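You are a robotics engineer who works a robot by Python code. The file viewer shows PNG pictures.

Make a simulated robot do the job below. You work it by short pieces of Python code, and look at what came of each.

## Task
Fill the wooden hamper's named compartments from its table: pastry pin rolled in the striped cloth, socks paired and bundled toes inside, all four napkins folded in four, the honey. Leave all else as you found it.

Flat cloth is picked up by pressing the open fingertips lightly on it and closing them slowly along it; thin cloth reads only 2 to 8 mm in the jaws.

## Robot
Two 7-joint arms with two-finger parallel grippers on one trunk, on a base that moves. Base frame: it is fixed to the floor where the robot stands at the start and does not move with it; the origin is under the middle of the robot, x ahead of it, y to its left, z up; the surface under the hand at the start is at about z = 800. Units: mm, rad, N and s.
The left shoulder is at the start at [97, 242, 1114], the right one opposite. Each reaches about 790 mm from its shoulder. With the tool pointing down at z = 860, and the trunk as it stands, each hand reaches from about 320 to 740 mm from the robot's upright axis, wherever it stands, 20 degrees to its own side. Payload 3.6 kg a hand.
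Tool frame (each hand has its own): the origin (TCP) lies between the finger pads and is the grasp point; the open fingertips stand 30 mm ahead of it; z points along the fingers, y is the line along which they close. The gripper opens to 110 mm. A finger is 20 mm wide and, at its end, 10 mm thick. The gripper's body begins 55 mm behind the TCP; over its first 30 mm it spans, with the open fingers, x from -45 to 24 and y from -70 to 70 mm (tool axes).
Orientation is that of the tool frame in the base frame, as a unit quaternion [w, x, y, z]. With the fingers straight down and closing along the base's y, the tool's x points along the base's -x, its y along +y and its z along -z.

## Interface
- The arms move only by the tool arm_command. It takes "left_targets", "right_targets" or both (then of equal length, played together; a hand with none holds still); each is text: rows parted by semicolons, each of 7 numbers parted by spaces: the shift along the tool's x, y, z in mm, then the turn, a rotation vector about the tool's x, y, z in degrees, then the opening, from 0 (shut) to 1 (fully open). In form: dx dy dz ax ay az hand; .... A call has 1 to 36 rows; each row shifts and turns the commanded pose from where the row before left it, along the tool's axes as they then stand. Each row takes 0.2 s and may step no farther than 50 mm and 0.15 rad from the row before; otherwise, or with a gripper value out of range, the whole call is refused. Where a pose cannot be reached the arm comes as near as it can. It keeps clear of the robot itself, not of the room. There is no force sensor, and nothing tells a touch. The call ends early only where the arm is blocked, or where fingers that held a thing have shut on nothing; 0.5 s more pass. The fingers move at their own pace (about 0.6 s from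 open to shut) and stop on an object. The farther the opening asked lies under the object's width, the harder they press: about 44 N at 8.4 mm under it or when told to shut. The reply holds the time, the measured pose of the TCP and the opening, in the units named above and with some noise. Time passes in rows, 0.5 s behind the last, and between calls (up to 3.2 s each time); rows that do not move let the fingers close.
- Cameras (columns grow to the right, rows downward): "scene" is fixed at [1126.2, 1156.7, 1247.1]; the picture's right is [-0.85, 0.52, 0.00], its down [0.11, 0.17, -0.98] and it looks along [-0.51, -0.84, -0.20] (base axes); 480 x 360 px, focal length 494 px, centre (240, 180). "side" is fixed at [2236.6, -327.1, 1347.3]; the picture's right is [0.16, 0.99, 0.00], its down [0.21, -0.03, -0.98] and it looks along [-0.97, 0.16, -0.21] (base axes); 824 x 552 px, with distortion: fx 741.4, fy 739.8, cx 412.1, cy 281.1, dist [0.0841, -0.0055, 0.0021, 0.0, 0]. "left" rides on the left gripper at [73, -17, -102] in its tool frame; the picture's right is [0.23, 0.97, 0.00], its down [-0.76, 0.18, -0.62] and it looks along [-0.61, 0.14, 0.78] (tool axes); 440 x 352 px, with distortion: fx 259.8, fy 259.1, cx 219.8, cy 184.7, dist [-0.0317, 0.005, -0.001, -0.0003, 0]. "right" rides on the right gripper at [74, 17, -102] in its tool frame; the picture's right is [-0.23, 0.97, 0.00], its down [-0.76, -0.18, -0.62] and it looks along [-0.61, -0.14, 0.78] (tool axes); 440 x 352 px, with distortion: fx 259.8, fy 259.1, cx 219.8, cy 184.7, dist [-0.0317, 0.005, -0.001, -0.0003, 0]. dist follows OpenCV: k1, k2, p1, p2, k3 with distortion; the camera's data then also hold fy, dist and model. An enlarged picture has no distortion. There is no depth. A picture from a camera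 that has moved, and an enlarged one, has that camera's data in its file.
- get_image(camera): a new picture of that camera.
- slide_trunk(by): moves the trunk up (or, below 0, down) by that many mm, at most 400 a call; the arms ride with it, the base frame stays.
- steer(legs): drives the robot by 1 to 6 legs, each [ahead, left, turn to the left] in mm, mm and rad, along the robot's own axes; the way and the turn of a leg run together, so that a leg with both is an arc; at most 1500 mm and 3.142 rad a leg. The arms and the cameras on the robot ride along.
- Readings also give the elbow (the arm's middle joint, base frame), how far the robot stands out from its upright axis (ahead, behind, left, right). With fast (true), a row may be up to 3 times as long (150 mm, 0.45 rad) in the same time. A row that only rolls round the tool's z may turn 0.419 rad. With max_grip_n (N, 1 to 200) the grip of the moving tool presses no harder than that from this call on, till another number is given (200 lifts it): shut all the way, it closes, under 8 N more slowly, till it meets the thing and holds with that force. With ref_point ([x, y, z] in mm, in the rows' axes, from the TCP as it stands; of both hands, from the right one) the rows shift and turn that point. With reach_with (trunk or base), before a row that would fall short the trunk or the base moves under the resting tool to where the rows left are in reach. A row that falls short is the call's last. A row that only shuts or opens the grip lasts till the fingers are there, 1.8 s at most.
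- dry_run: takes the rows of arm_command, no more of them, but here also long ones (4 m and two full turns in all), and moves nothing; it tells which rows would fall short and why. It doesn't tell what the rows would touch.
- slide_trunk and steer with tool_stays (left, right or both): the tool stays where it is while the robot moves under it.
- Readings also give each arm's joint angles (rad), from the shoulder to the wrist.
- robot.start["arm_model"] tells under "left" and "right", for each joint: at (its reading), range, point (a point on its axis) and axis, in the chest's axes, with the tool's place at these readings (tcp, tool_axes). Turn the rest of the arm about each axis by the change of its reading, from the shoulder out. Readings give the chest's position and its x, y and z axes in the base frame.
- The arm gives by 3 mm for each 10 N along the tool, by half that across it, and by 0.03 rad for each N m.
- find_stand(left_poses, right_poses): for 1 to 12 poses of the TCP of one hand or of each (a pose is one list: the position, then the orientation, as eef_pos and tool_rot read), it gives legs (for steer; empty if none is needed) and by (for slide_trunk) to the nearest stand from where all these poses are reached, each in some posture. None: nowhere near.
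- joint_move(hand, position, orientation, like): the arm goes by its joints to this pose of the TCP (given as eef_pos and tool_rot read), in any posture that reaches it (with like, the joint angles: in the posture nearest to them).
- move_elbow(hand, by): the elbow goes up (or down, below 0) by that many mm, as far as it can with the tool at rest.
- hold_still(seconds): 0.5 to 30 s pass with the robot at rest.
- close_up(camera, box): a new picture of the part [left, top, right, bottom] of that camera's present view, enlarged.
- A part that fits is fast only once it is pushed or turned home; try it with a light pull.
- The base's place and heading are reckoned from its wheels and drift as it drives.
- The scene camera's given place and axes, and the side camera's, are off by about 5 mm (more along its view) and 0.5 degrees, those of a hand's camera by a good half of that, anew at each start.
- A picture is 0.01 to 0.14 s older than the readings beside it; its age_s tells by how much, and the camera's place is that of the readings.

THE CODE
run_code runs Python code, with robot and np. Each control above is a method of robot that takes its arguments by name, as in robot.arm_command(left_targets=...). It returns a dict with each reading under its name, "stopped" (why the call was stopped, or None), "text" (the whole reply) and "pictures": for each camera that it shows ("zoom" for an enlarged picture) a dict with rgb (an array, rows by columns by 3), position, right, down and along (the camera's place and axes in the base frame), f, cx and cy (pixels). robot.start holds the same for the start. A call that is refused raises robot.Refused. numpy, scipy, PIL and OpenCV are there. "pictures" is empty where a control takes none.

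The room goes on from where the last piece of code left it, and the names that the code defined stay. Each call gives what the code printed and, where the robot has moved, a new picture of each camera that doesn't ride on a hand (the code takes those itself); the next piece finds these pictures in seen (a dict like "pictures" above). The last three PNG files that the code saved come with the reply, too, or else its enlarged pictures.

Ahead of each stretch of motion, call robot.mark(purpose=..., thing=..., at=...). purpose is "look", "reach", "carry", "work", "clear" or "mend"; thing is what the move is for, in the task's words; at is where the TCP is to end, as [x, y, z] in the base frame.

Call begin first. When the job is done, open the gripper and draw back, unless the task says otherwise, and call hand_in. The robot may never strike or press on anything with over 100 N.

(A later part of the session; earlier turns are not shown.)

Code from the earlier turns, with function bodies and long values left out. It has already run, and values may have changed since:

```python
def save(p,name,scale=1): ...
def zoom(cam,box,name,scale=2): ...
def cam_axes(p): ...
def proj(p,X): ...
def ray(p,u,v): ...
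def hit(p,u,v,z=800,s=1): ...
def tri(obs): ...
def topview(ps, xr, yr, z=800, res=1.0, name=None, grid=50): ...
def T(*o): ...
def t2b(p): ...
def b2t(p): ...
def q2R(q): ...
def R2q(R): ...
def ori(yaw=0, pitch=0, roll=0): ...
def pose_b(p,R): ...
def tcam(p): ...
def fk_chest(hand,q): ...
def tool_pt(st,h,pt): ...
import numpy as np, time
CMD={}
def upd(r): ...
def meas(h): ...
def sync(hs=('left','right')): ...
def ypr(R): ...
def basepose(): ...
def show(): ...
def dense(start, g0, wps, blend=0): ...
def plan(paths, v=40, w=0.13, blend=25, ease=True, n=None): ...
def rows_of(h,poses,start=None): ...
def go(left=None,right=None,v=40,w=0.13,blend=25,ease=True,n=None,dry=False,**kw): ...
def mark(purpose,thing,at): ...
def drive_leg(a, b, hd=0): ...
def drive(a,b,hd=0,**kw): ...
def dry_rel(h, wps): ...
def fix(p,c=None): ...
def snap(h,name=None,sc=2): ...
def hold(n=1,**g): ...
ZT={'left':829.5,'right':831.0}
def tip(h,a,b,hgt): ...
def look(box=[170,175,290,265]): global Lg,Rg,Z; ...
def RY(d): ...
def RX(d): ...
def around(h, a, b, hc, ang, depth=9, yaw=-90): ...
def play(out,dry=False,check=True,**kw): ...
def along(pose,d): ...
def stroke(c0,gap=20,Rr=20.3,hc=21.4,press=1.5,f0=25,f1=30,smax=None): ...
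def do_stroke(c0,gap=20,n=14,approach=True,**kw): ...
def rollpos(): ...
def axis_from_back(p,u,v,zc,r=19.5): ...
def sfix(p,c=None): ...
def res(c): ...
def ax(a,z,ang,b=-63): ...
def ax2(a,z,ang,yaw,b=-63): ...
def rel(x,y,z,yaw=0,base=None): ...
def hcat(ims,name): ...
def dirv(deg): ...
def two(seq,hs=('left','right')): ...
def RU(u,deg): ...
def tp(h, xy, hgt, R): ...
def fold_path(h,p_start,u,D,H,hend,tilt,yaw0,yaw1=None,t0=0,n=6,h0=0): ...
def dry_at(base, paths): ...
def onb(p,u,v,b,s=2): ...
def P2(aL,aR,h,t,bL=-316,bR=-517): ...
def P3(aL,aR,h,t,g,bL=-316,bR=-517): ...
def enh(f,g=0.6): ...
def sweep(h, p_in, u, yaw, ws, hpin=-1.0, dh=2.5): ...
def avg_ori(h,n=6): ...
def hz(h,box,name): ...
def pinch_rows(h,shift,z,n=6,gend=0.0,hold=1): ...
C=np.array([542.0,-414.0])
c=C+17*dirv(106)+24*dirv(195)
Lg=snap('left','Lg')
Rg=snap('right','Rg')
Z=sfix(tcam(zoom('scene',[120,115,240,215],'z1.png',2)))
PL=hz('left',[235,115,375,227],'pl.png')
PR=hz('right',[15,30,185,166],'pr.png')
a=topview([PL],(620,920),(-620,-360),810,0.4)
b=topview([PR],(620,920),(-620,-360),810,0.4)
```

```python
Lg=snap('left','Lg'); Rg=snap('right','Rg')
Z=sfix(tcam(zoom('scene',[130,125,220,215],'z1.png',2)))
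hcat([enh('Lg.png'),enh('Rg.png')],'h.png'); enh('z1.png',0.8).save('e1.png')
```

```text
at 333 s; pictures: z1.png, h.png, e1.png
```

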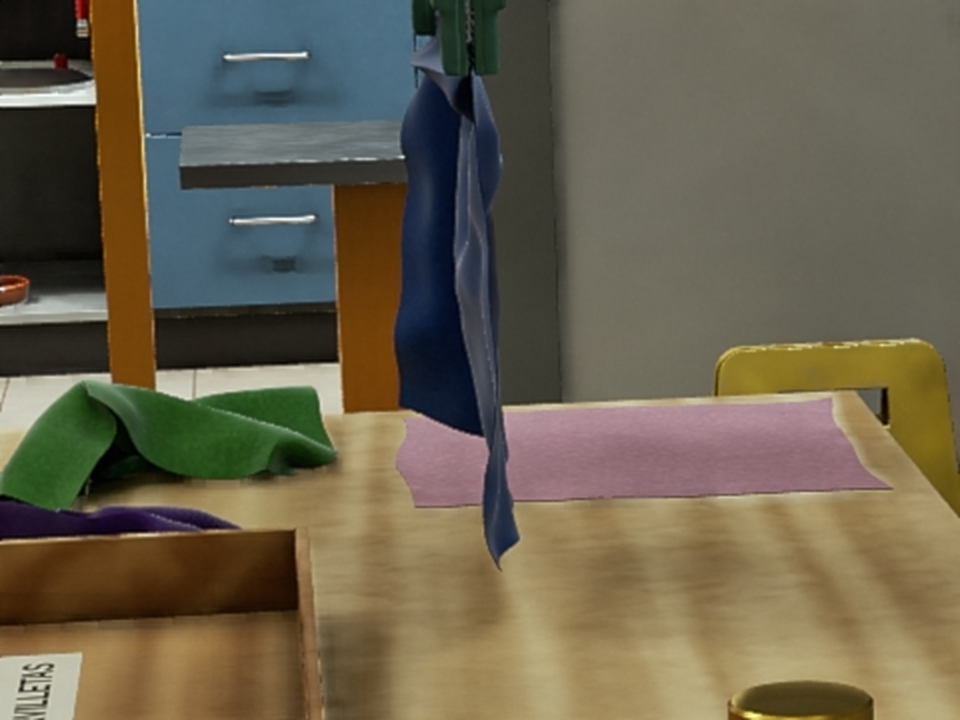

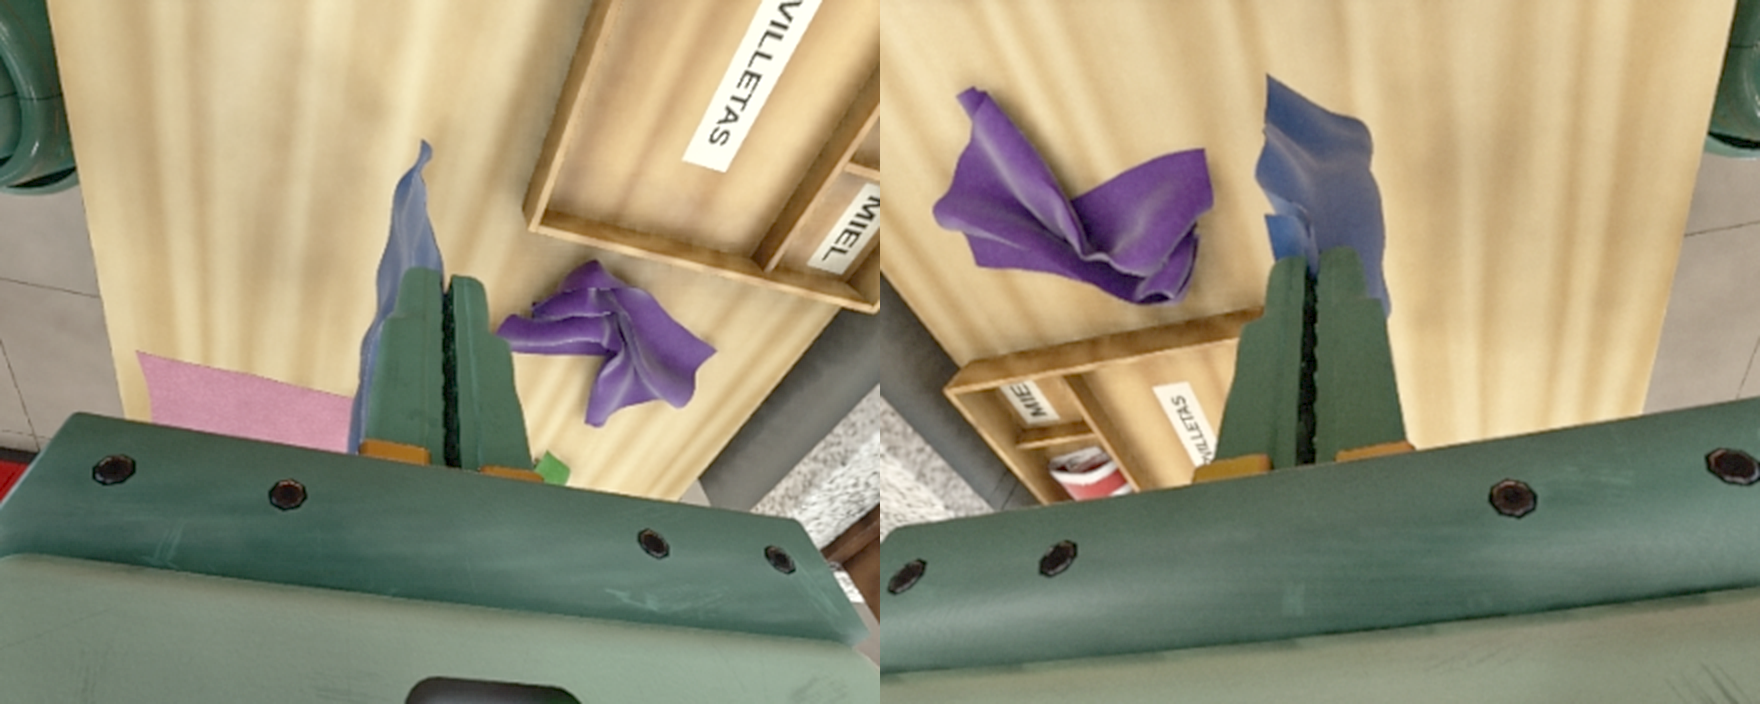

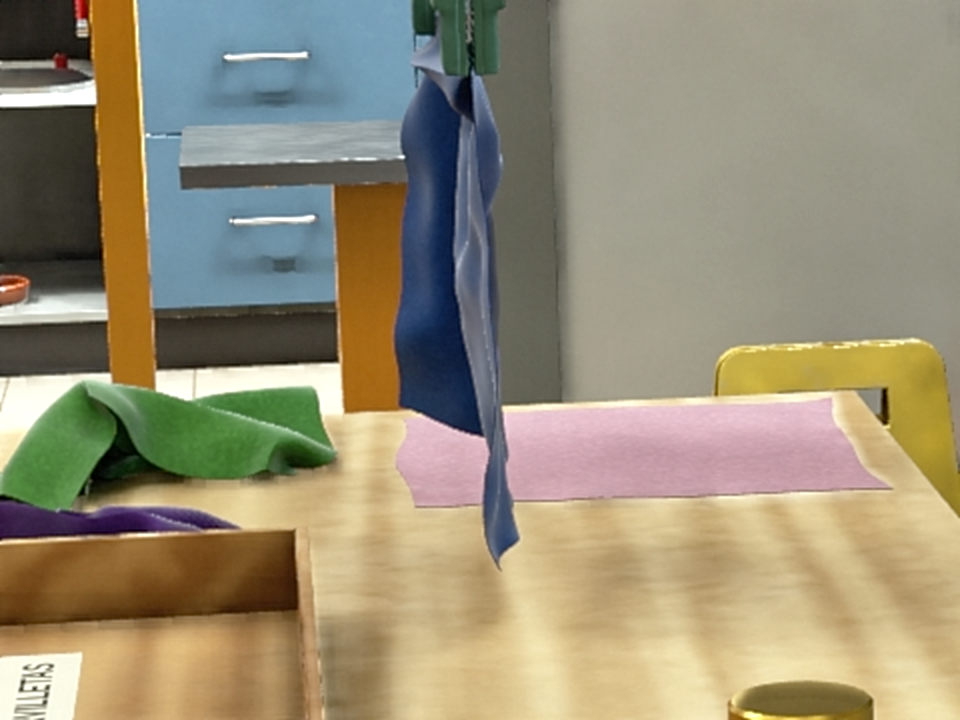

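```python
print(T((Z,500/2,570/2),(Lg,422/2,140/2)),T((Z,400/2,405/2),(Rg,386/2,73/2)))
mark('work','blue napkin',[550,-298,848])
def P2(aL,hL,aR,hR,t,bL=-297,bR=-512,g=0):
    return (tp('left',(aL,bL),hL,RY(t)*ori(-90))+(g,),tp('right',(aR,bR),hR,RY(t)*ori(90))+(g,))
seq=[P2(590,250,590,224,0),P2(560,222,560,196,0),P2(440,105,440,80,0),P2(490,58,478,45,15),P2(535,20,510,18,27)]
go(**two(seq),v=28,blend=14)
show()
Lg=snap('left','Lg'); Rg=snap('right','Rg')
Z=sfix(tcam(zoom('scene',[155,172,215,217],'z1.png',2)))
a=topview([Lg],(400,650),(-420,-240),801,0.3); b=topview([Rg],(400,650),(-580,-400),801,0.3)
hcat([a,b],'tv.png'); enh('tv.png').save('tv2.png')
hcat([enh('Lg.png'),enh('Rg.png')],'h.png'); enh('z1.png',0.8).save('e1.png')
```

```text
(array([ 554.4, -311.9,  828.5]), [array([1.5, 0.1]), array([1. , 0.3])]) (array([ 587.2, -534.2,  866.6]), [array([3.1, 0.4]), array([-2.8,  0.6])])
left [ 548.8 -297.2  846.8] [-90.    0.1 -26.9] w 1.9 err [ 0.2 -0.2  0.6] 0.2 q [ 1.51  0.36 -1.43  1.26  2.53 -2.31  0.19] elb [ 428.  -94. 1035.]
right [ 523.8 -512.1  844.9] [89.8  0.  27. ] w 1.9 err [ 0.1 -0.1 -0.8] 0.2 q [ 1.54  0.36 -1.51  1.38 -2.14  2.17  1.87] elb [ 438. -744. 1041.]
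t 336.6 base [ 4.34320e+01 -4.27923e+02  1.10000e-02] chest [ 121. -424. 1117.] stopped None
at 337 s; pictures: scene, side, tv2.png, h.png, e1.png
```

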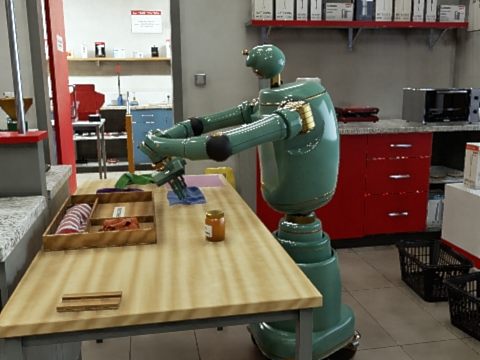

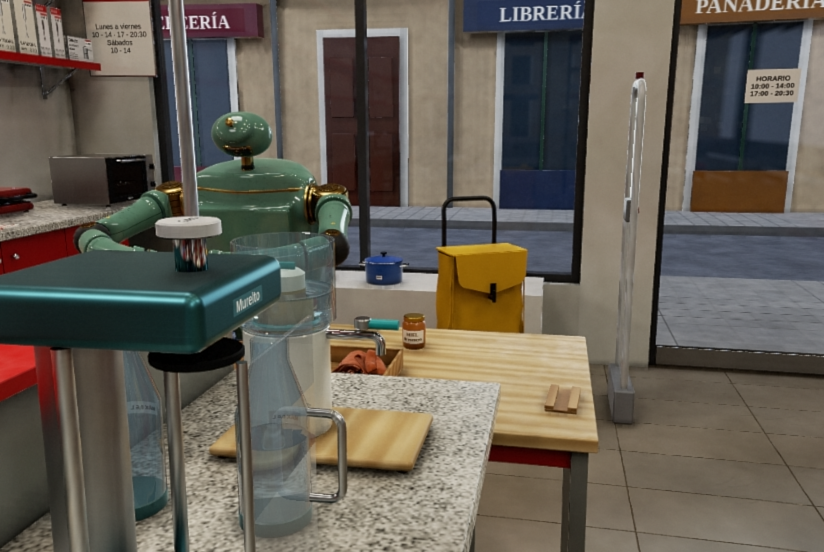

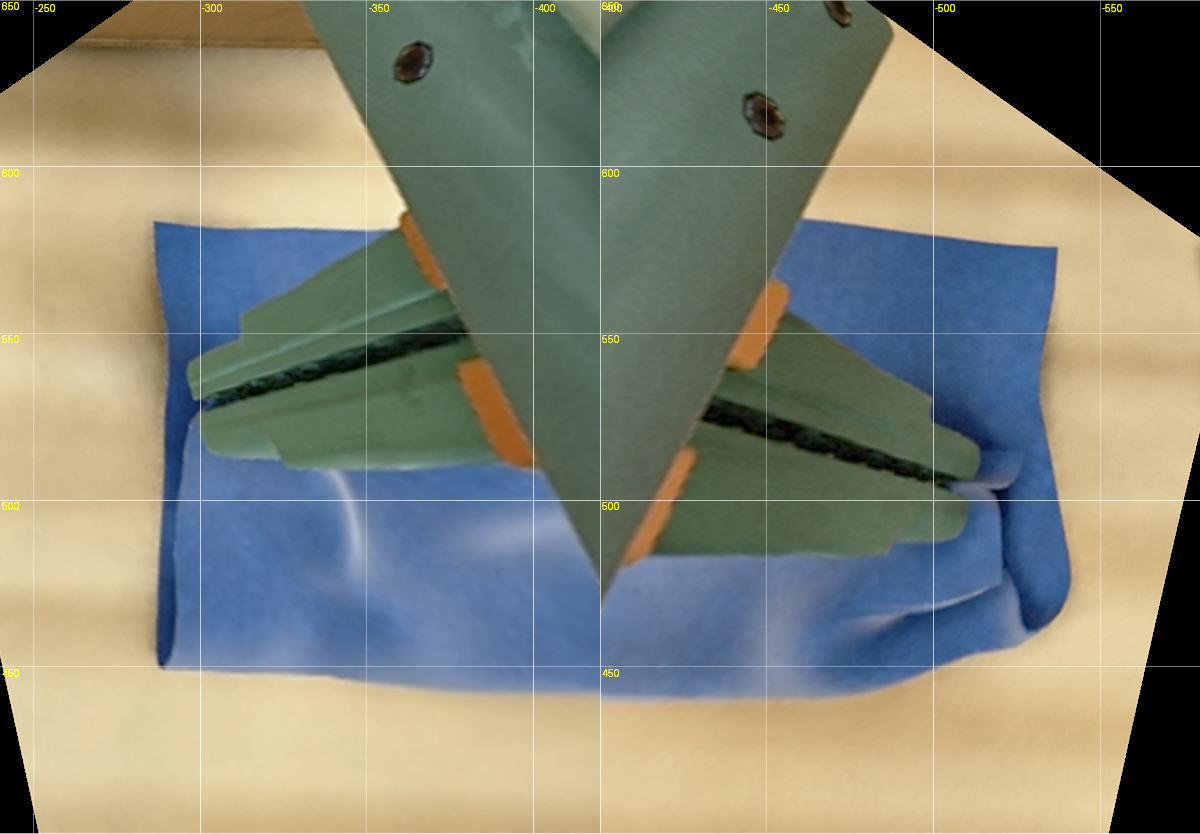

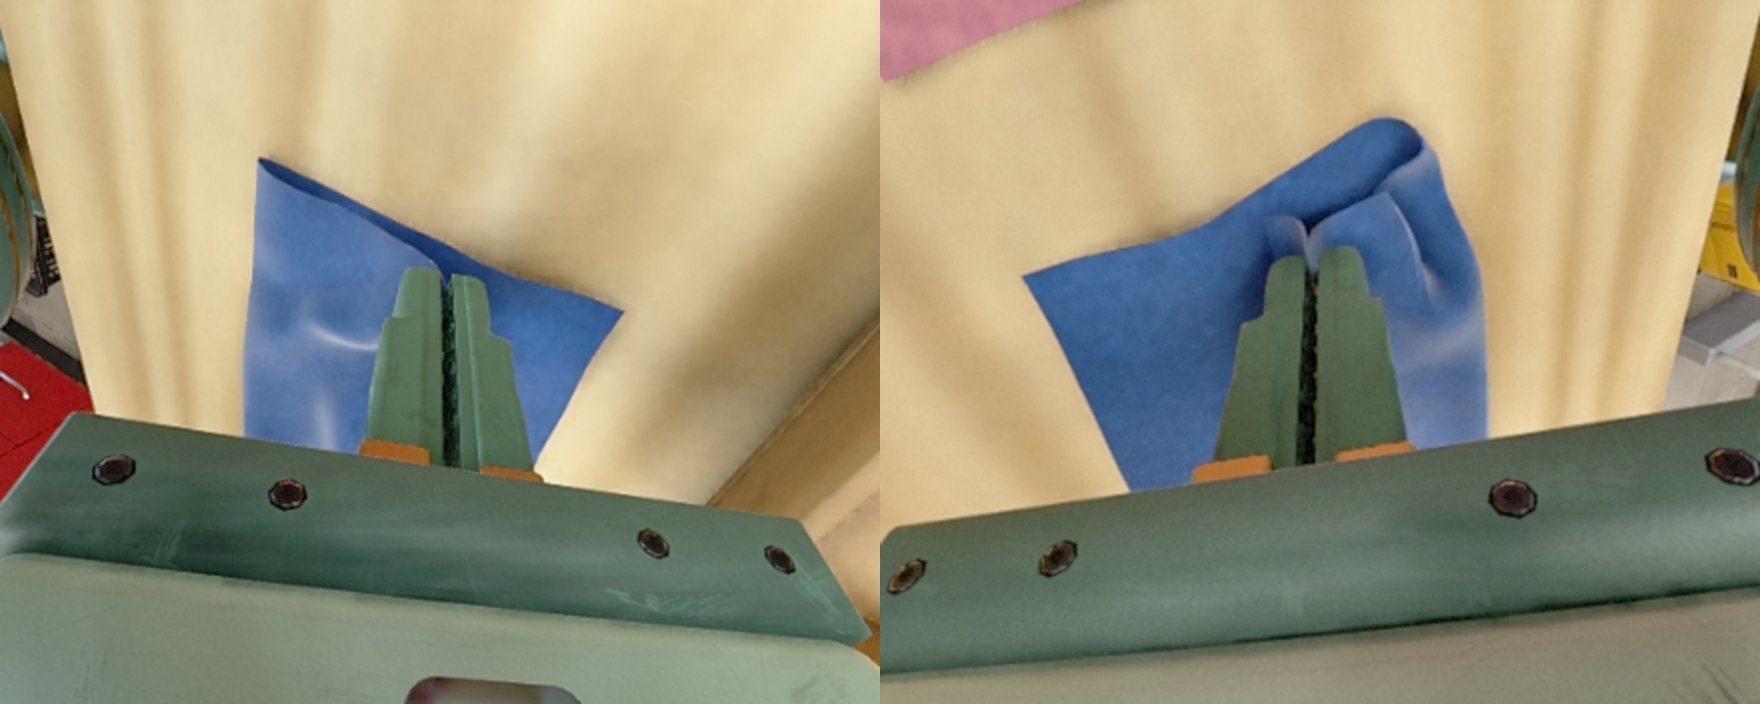

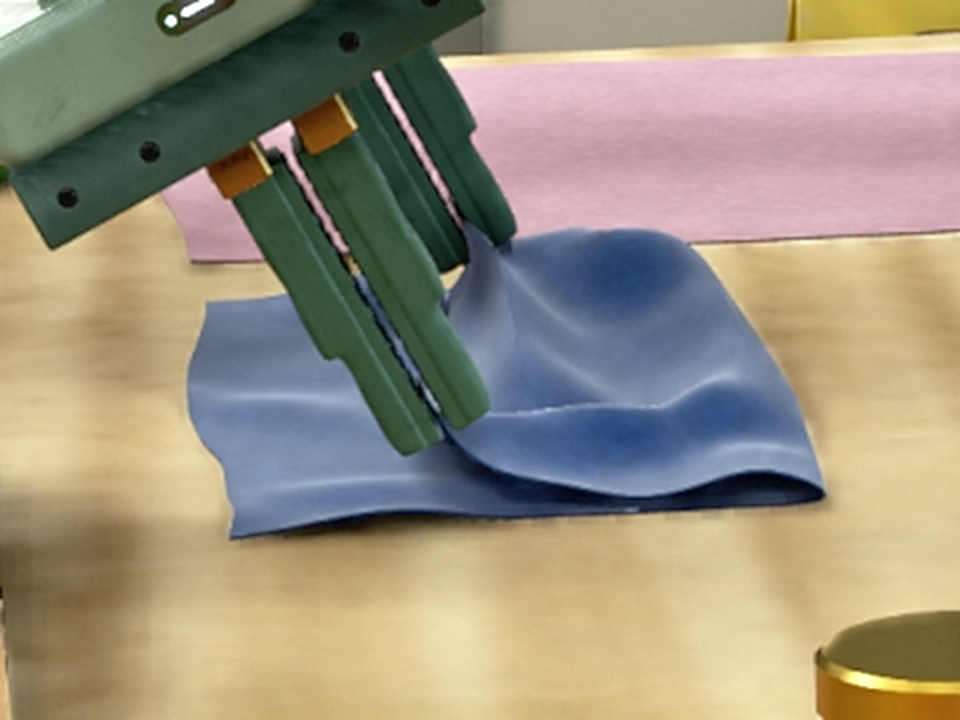

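```python
mark('work','blue napkin',[578,-294,834])
seq=[P2(561,8,531,9,32,-294,-519)]
go(**two(seq),v=16)
mark('clear','blue napkin',[575,-294,890])
def P3(aL,hL,aR,hR,t,g,bL=-294,bR=-519):
    return (tp('left',(aL,bL),hL,RY(t)*ori(-90))+(g,),tp('right',(aR,bR),hR,RY(t)*ori(90))+(g,))
seq=[P3(565,13,536,14,32,0.12),P3(572,22,546,23,30,0.26),P3(575,55,555,55,15,0.4)]
go(**two(seq),v=14,blend=6)
show()
Lg=snap('left','Lg'); Rg=snap('right','Rg')
Z=sfix(tcam(zoom('scene',[155,172,215,217],'z1.png',2)))
a=topview([Lg],(400,650),(-420,-240),801,0.3); b=topview([Rg],(400,650),(-580,-400),801,0.3)
hcat([a,b],'tv.png'); enh('tv.png').save('tv2.png')
hcat([enh('Lg.png'),enh('Rg.png')],'h.png'); enh('z1.png',0.8).save('e1.png')
```

```text
left [ 583.6 -293.6  883.6] [-90.1   0.1 -14.8] w 45.1 err [0.8 0.4 0.1] 0.3 q [ 1.56  0.39 -1.34  1.33  2.36 -2.27  0.18] elb [ 429.  -87. 1052.]
right [ 562.9 -519.3  883.9] [89.8 -0.1 15. ] w 42.9 err [ 0.2 -0.3 -1.1] 0.2 q [ 1.64  0.39 -1.49  1.42 -2.21  2.11  1.91] elb [ 440. -753. 1071.]
t 339.7 base [ 4.34320e+01 -4.27923e+02  1.10000e-02] chest [ 121. -424. 1117.] stopped None
at 340 s; pictures: scene, side, tv2.png, h.png, e1.png
```

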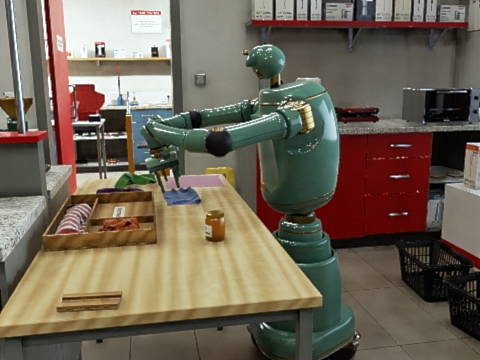

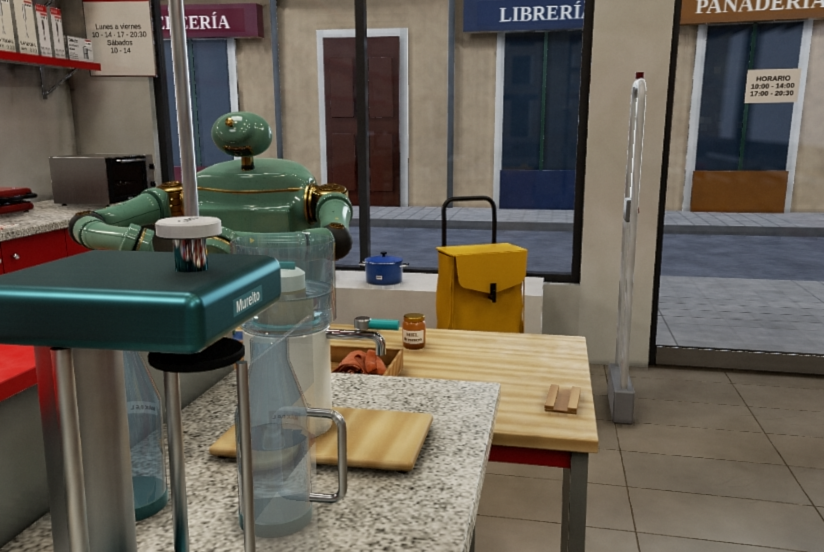

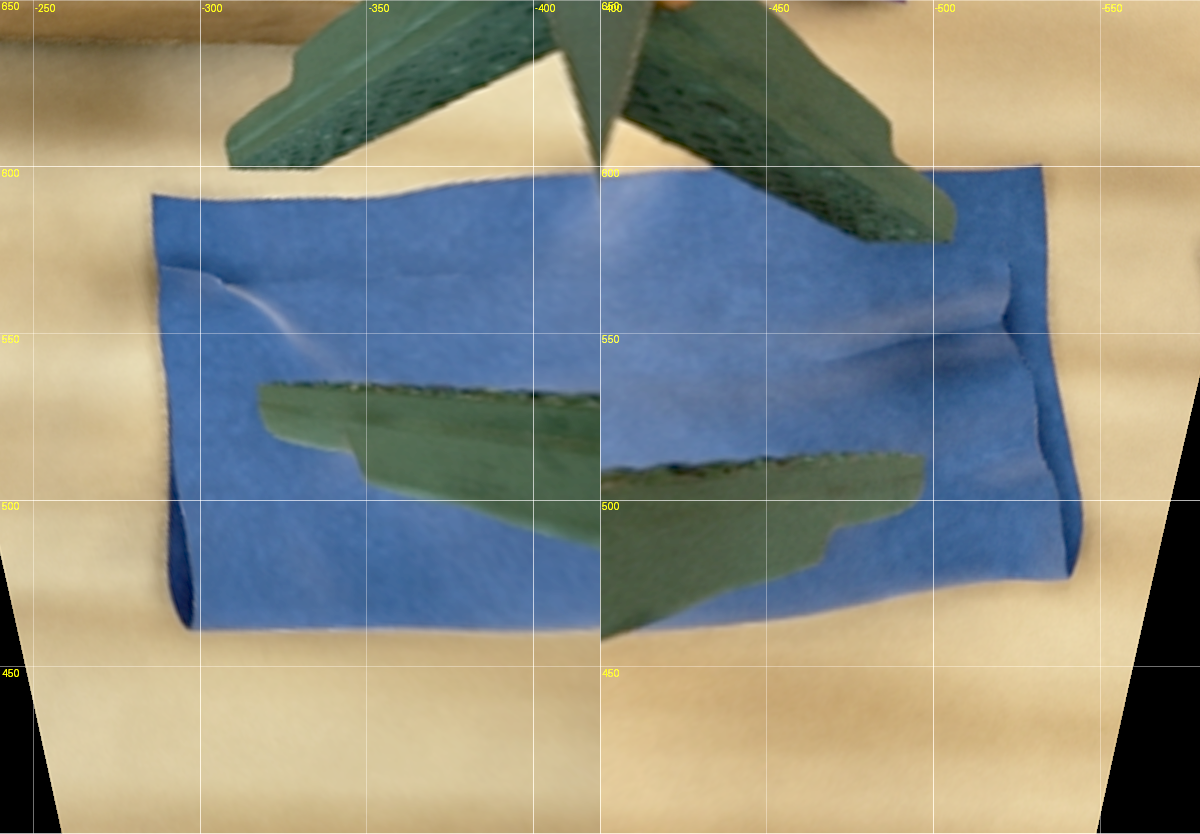

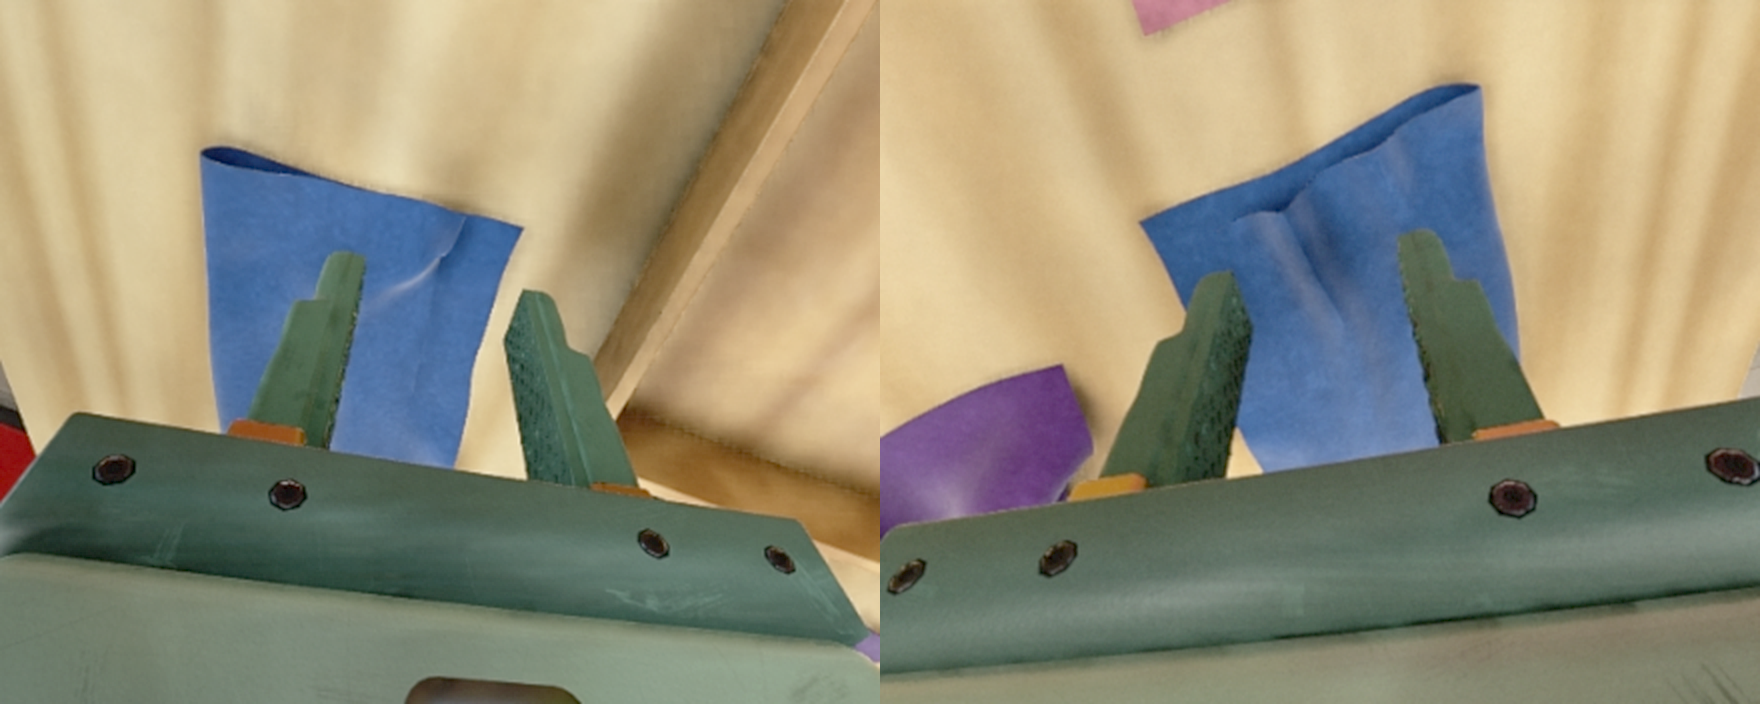

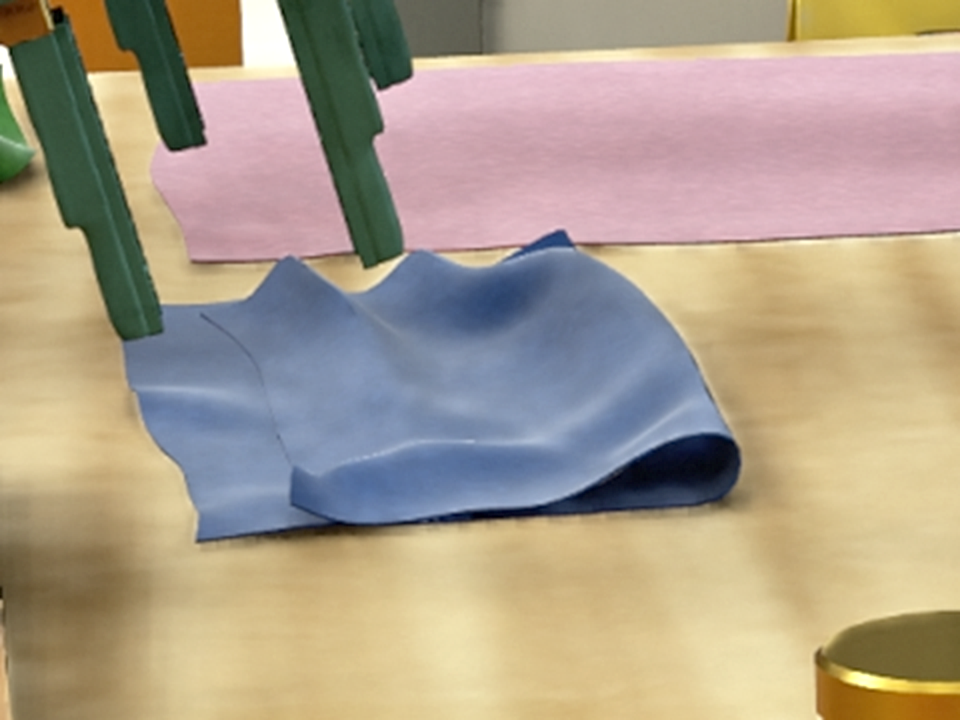

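```python
print([np.round(hit(Z,u_,v_,803,2)) for u_,v_ in [(203,315),(240,345),(257,365),(275,425),(291,503)]])
def nudge(h,p_pin,u,yaw,ws,hp):
    # inner face of the pinning finger stays at p_pin; the other finger comes from -u toward it
    return [(np.array(tip(h,*(np.array(p_pin)-u*w/2),hp)),ori(yaw),w/110) for w in ws]
NL=nudge('left',(584,-328),dirv(0),-90,np.linspace(45,27,5),-1.2); NR=nudge('right',(593,-482),dirv(0),90,np.linspace(54,28,5),-0.8)
mark('work','blue napkin',NL[-1][0])
go(left=[(NL[0][0]+[0,0,12],NL[0][1],NL[0][2]),NL[0]],right=[(NR[0][0]+[0,0,12],NR[0][1],NR[0][2]),NR[0]],v=26,blend=5)
show()
play({'left':NL[1:],'right':NR[1:]})
show()
Lg=snap('left','Lg'); Rg=snap('right','Rg')
Z=sfix(tcam(zoom('scene',[155,172,215,217],'z1.png',2)))
hcat([enh('Lg.png'),enh('Rg.png')],'h.png'); enh('z1.png',0.8).save('e1.png')
```

```text
[array([ 583., -515.,  803.]), array([ 575., -478.,  803.]), array([ 572., -454.,  803.]), array([ 572., -388.,  803.]), array([ 573., -308.,  803.])]
left [ 561.9 -328.2  830.2] [-90.  -0.   0.] w 45.1 err [ 0.4 -0.2  1.9] 0.0 q [ 1.39  0.41 -1.32  1.61  1.89 -2.05  0.24] elb [ 412.  -81. 1004.]
right [ 566.4 -482.5  832.3] [90.  -0.2  0.1] w 52.9 err [ 0.4 -0.5  2.1] 0.2 q [ 1.52  0.34 -1.49  1.54 -2.43  1.89  2.16] elb [ 436. -740. 1035.]
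t 341.1 base [ 4.34320e+01 -4.27923e+02  1.10000e-02] chest [ 120. -424. 1118.] stopped None
left [ 570.2 -328.2  830.3] [-90.   -0.    0.2] w 26.5 err [-0.3 -0.2  2. ] 0.2 q [ 1.39  0.39 -1.31  1.57  1.89 -2.05  0.21] elb [ 414.  -85. 1004.]
right [ 578.  -481.5  832.5] [90.  -0.2  0.5] w 27.3 err [-1.   0.5  2.3] 0.5 q [ 1.53  0.32 -1.49  1.48 -2.42  1.88  2.13] elb [ 438. -734. 1037.]
t 342.3 base [ 4.34320e+01 -4.27923e+02  1.10000e-02] chest [ 120. -424. 1118.] stopped None
at 342 s; pictures: scene, side, z1.png, h.png, e1.png
```

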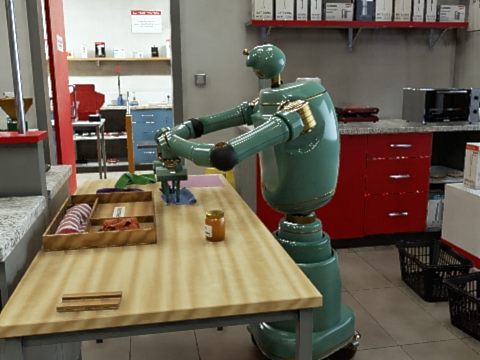

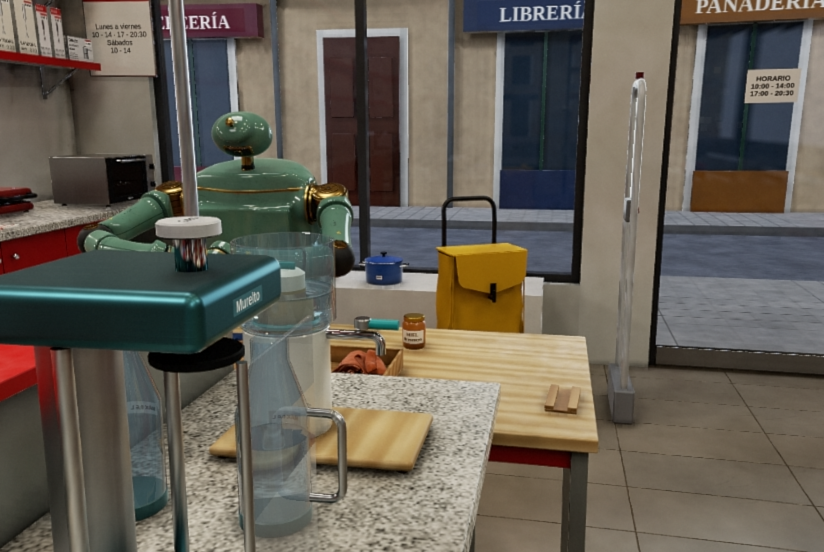

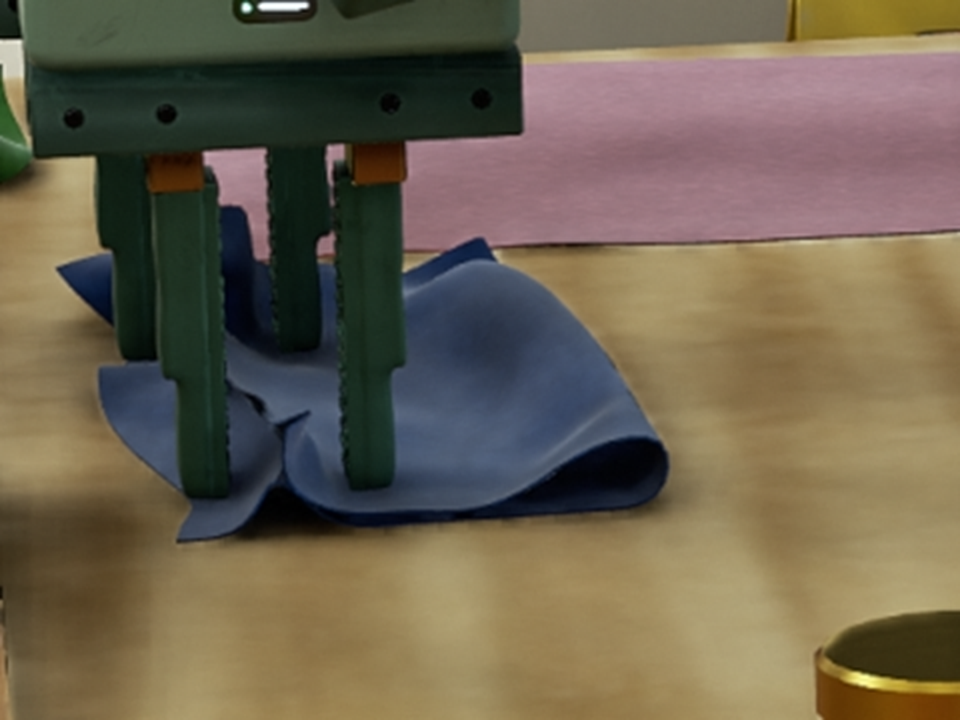

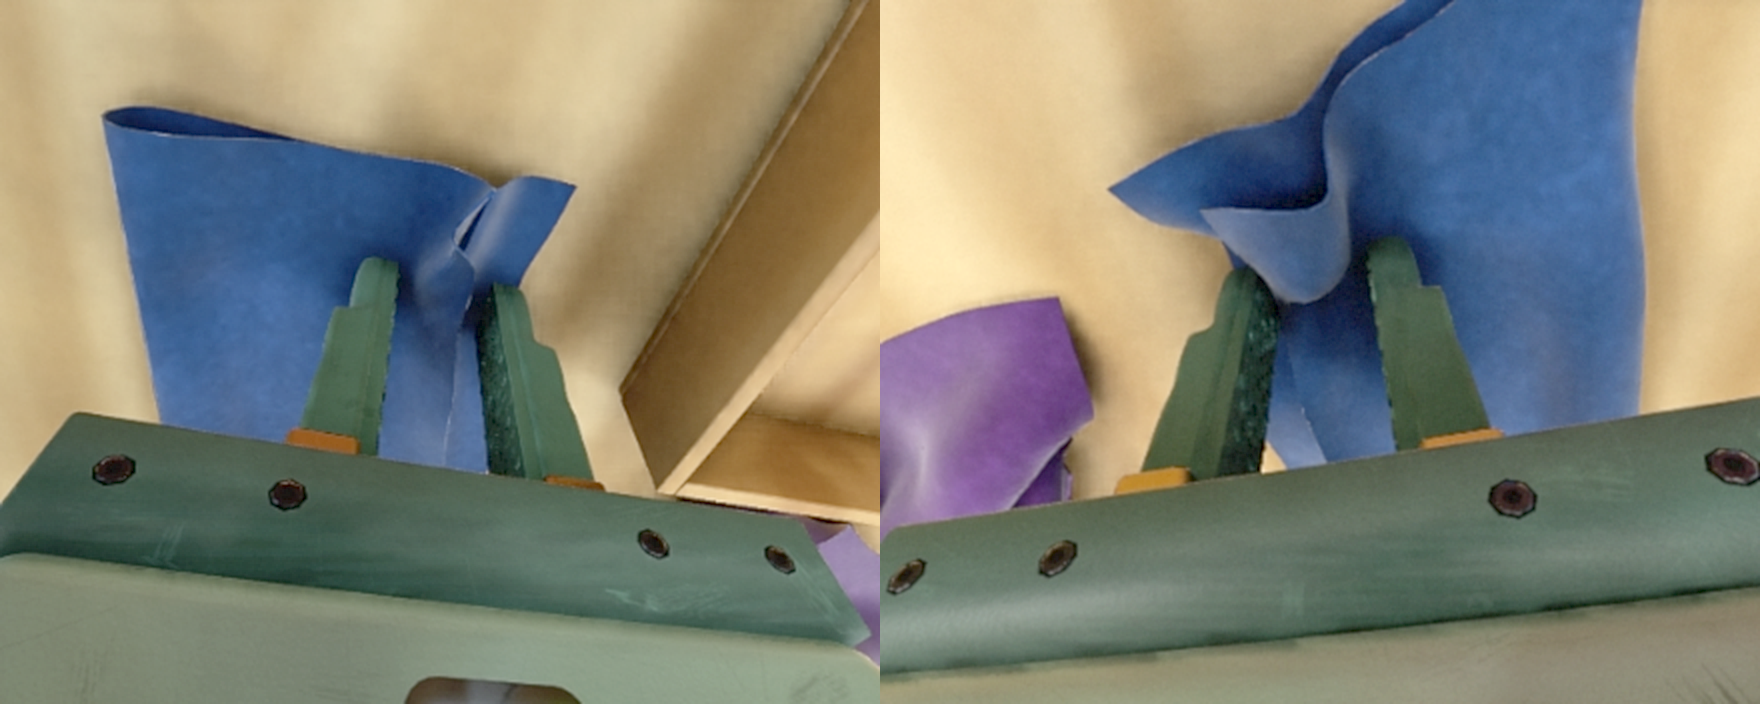

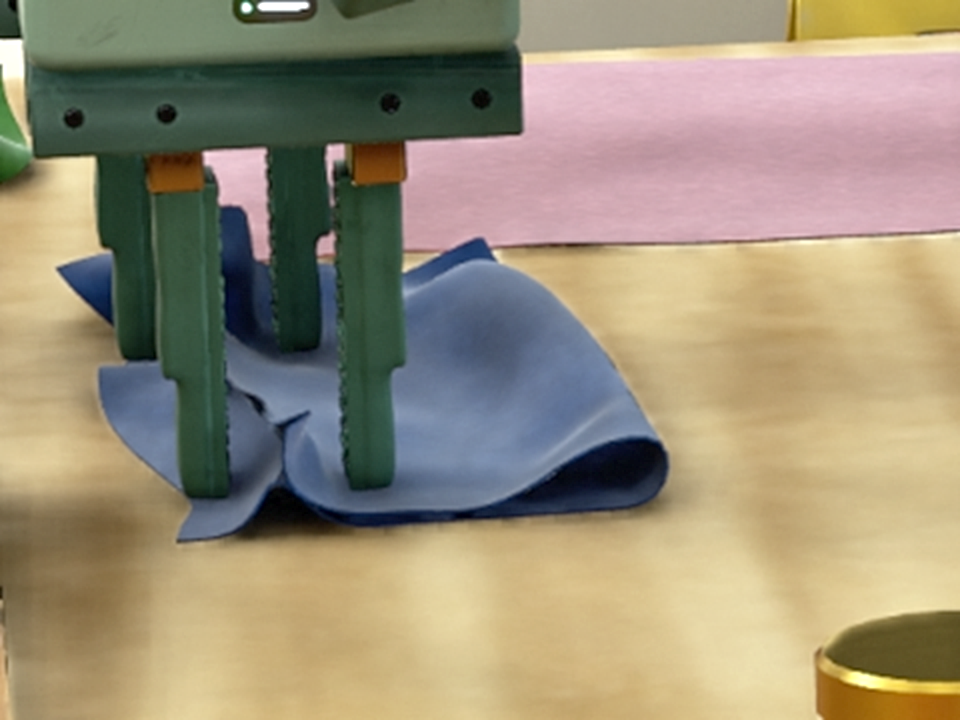

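```python
mark('clear','blue napkin',[570,-328,870])
pl,Rl=CMD['left']; pr,Rr=CMD['right']
go(left=[(pl+[0,0,42],Rl,0.3)],right=[(pr+[0,0,42],Rr,0.3)],v=22)
show()
Lg=snap('left','Lg'); Rg=snap('right','Rg')
Z=sfix(tcam(zoom('scene',[150,172,210,217],'z1.png',2)))
a=topview([Lg],(400,650),(-420,-240),801,0.3); b=topview([Rg],(400,650),(-580,-400),801,0.3)
hcat([a,b],'tv.png'); enh('tv.png').save('tv2.png')
hcat([enh('Lg.png'),enh('Rg.png')],'h.png'); enh('z1.png',0.8).save('e1.png')
```

```text
left [ 570.7 -327.5  871.1] [-90.    0.1   0.2] w 33.5 err [0.2 0.5 0.8] 0.2 q [ 1.48  0.41 -1.32  1.61  2.01 -2.1   0.28] elb [ 422.  -80. 1031.]
right [ 578.7 -482.2  871.7] [90.  -0.2 -0.1] w 31.3 err [-0.3 -0.2 -0.5] 0.3 q [ 1.6   0.34 -1.48  1.52 -2.39  1.95  2.12] elb [ 443. -737. 1060.]
t 343.6 base [ 4.34320e+01 -4.27923e+02  1.10000e-02] chest [ 121. -424. 1117.] stopped None
at 344 s; pictures: scene, side, tv2.png, h.png, e1.png
```

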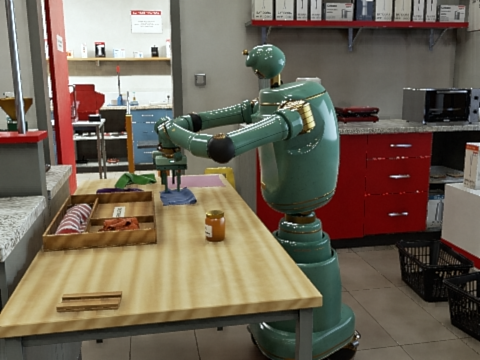

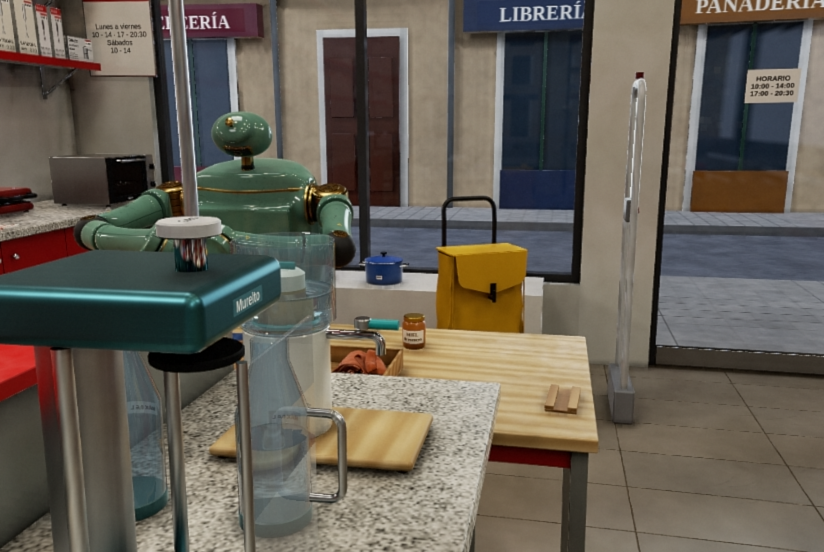

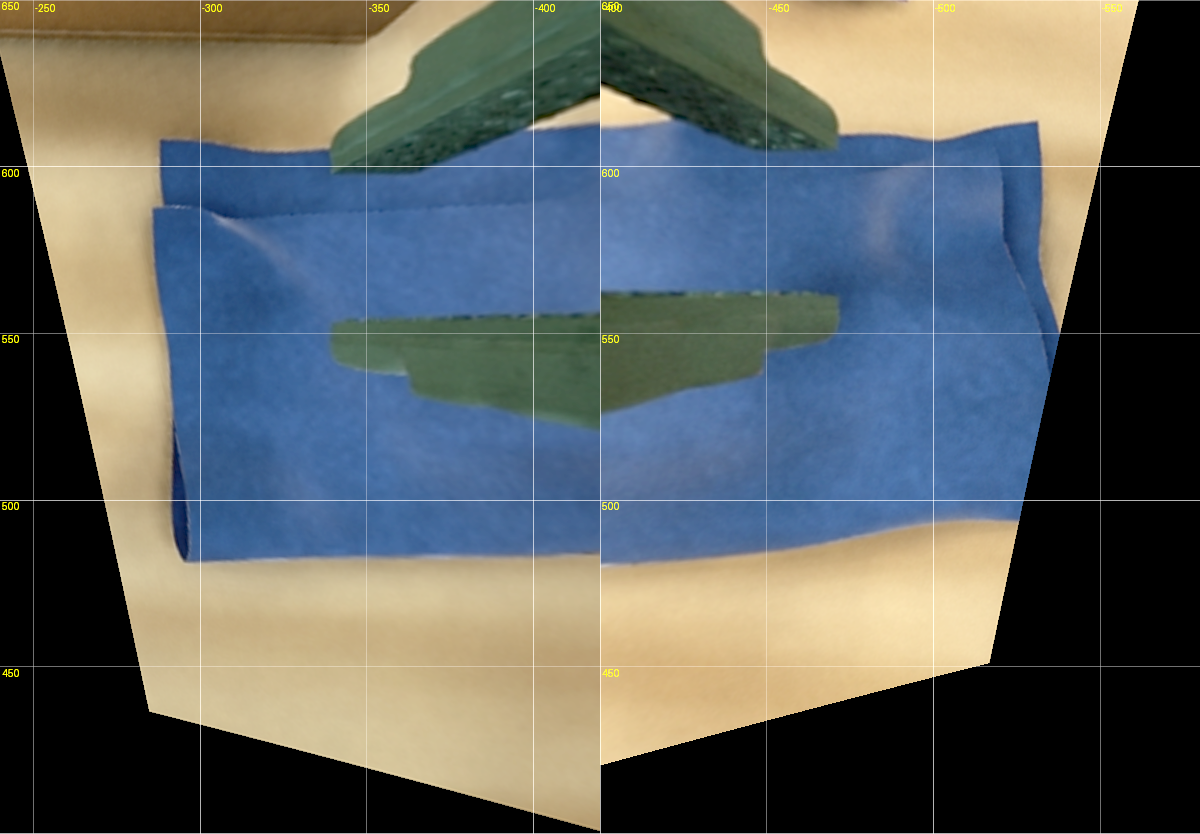

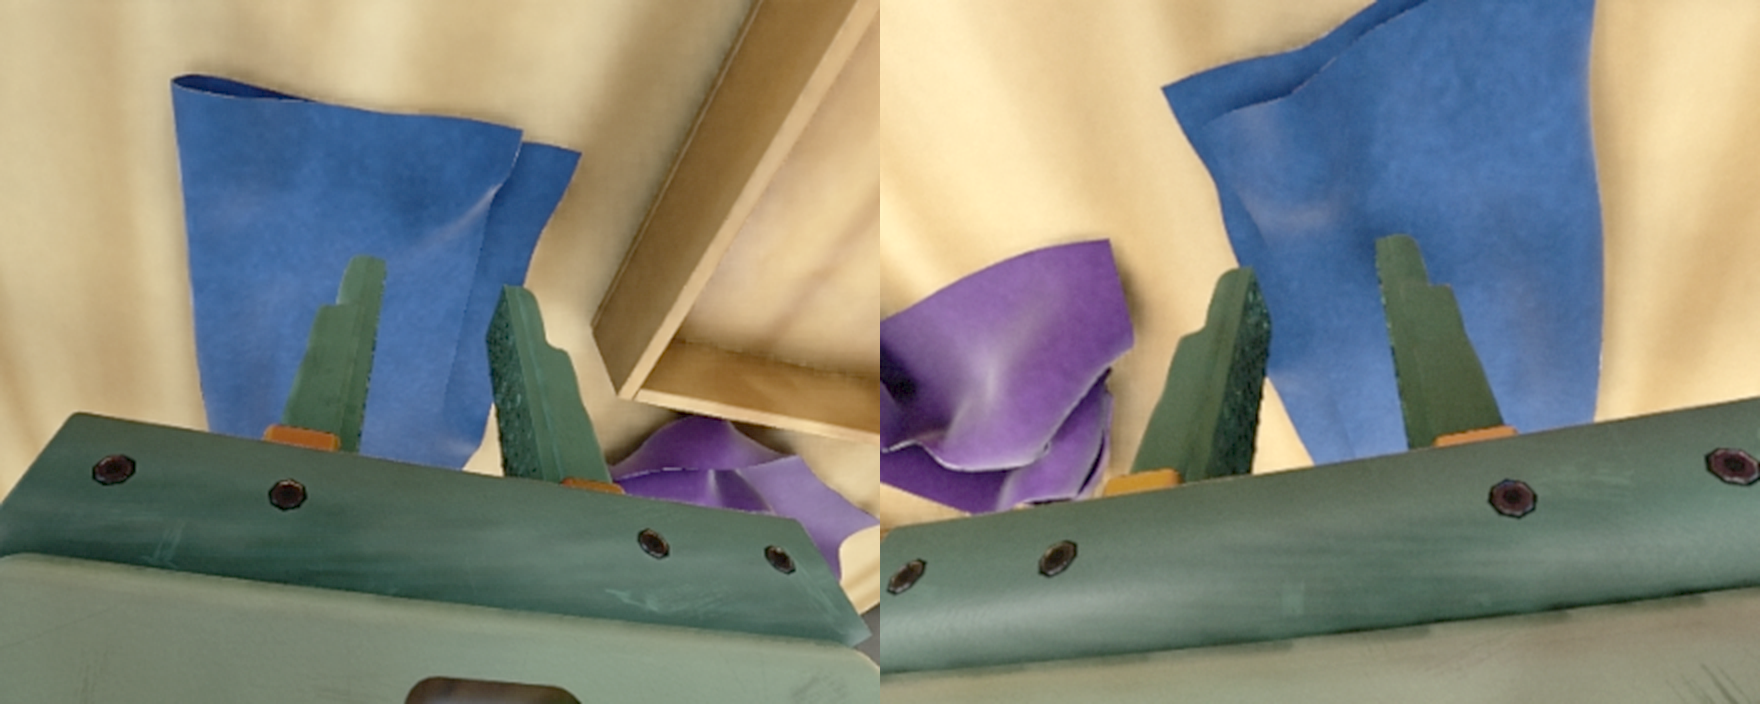

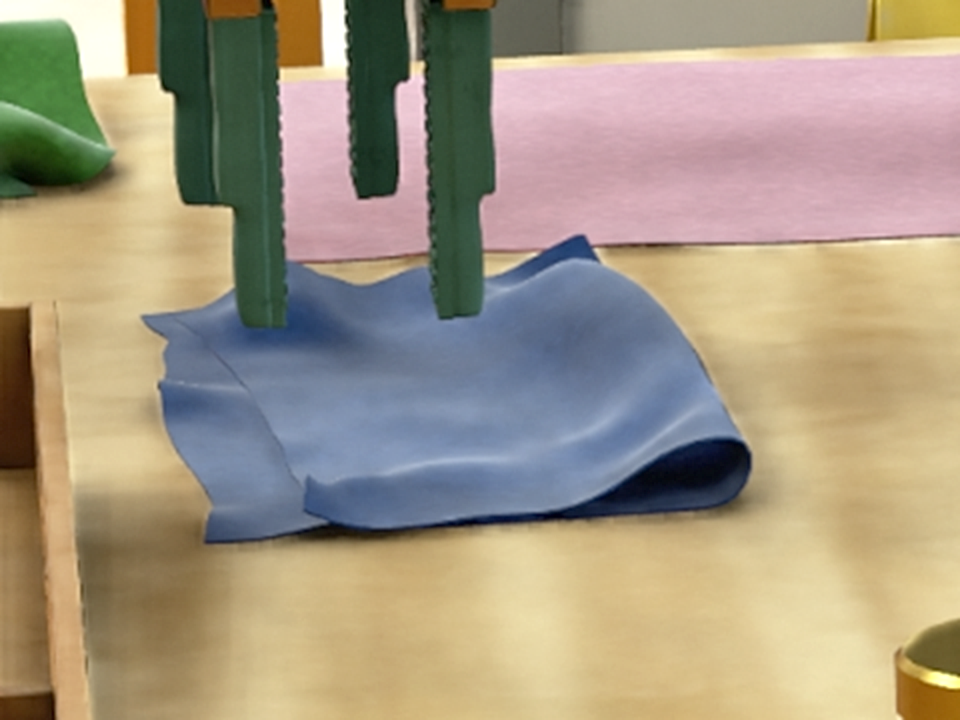

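```python
mark('reach','blue napkin',[546,-411,827])
go(left=[(tip('left',546,-411,30),ori(3,0,0.35),0.55)],right=[([520,-640,915],ori(90),0.4)],v=40)
Lg=snap('left','Lg'); a=topview([Lg],(450,650),(-580,-260),803,0.4,grid=10); a.save('tv.png'); enh('tv.png').save('tv2.png')
show()
```

```text
left [ 545.8 -410.8  859.9] [3.1 0.3 0.3] w 59.4 err [-0.2  0.2  0.4] 0.3 q [ 1.65  0.22 -1.59  1.54  2.01 -1.84  1.96] elb [ 445. -141. 1069.]
right [ 520.  -640.6  914.4] [89.8 -0.1  0.1] w 43.5 err [-0.  -0.6 -0.6] 0.2 q [ 1.65  0.88 -1.43  1.98 -2.31  2.01  2.01] elb [ 366. -884. 1087.]
t 346.8 base [ 4.34320e+01 -4.27923e+02  1.10000e-02] chest [ 121. -424. 1117.] stopped None
at 347 s; pictures: scene, side, Lg.png, tv.png, tv2.png
```

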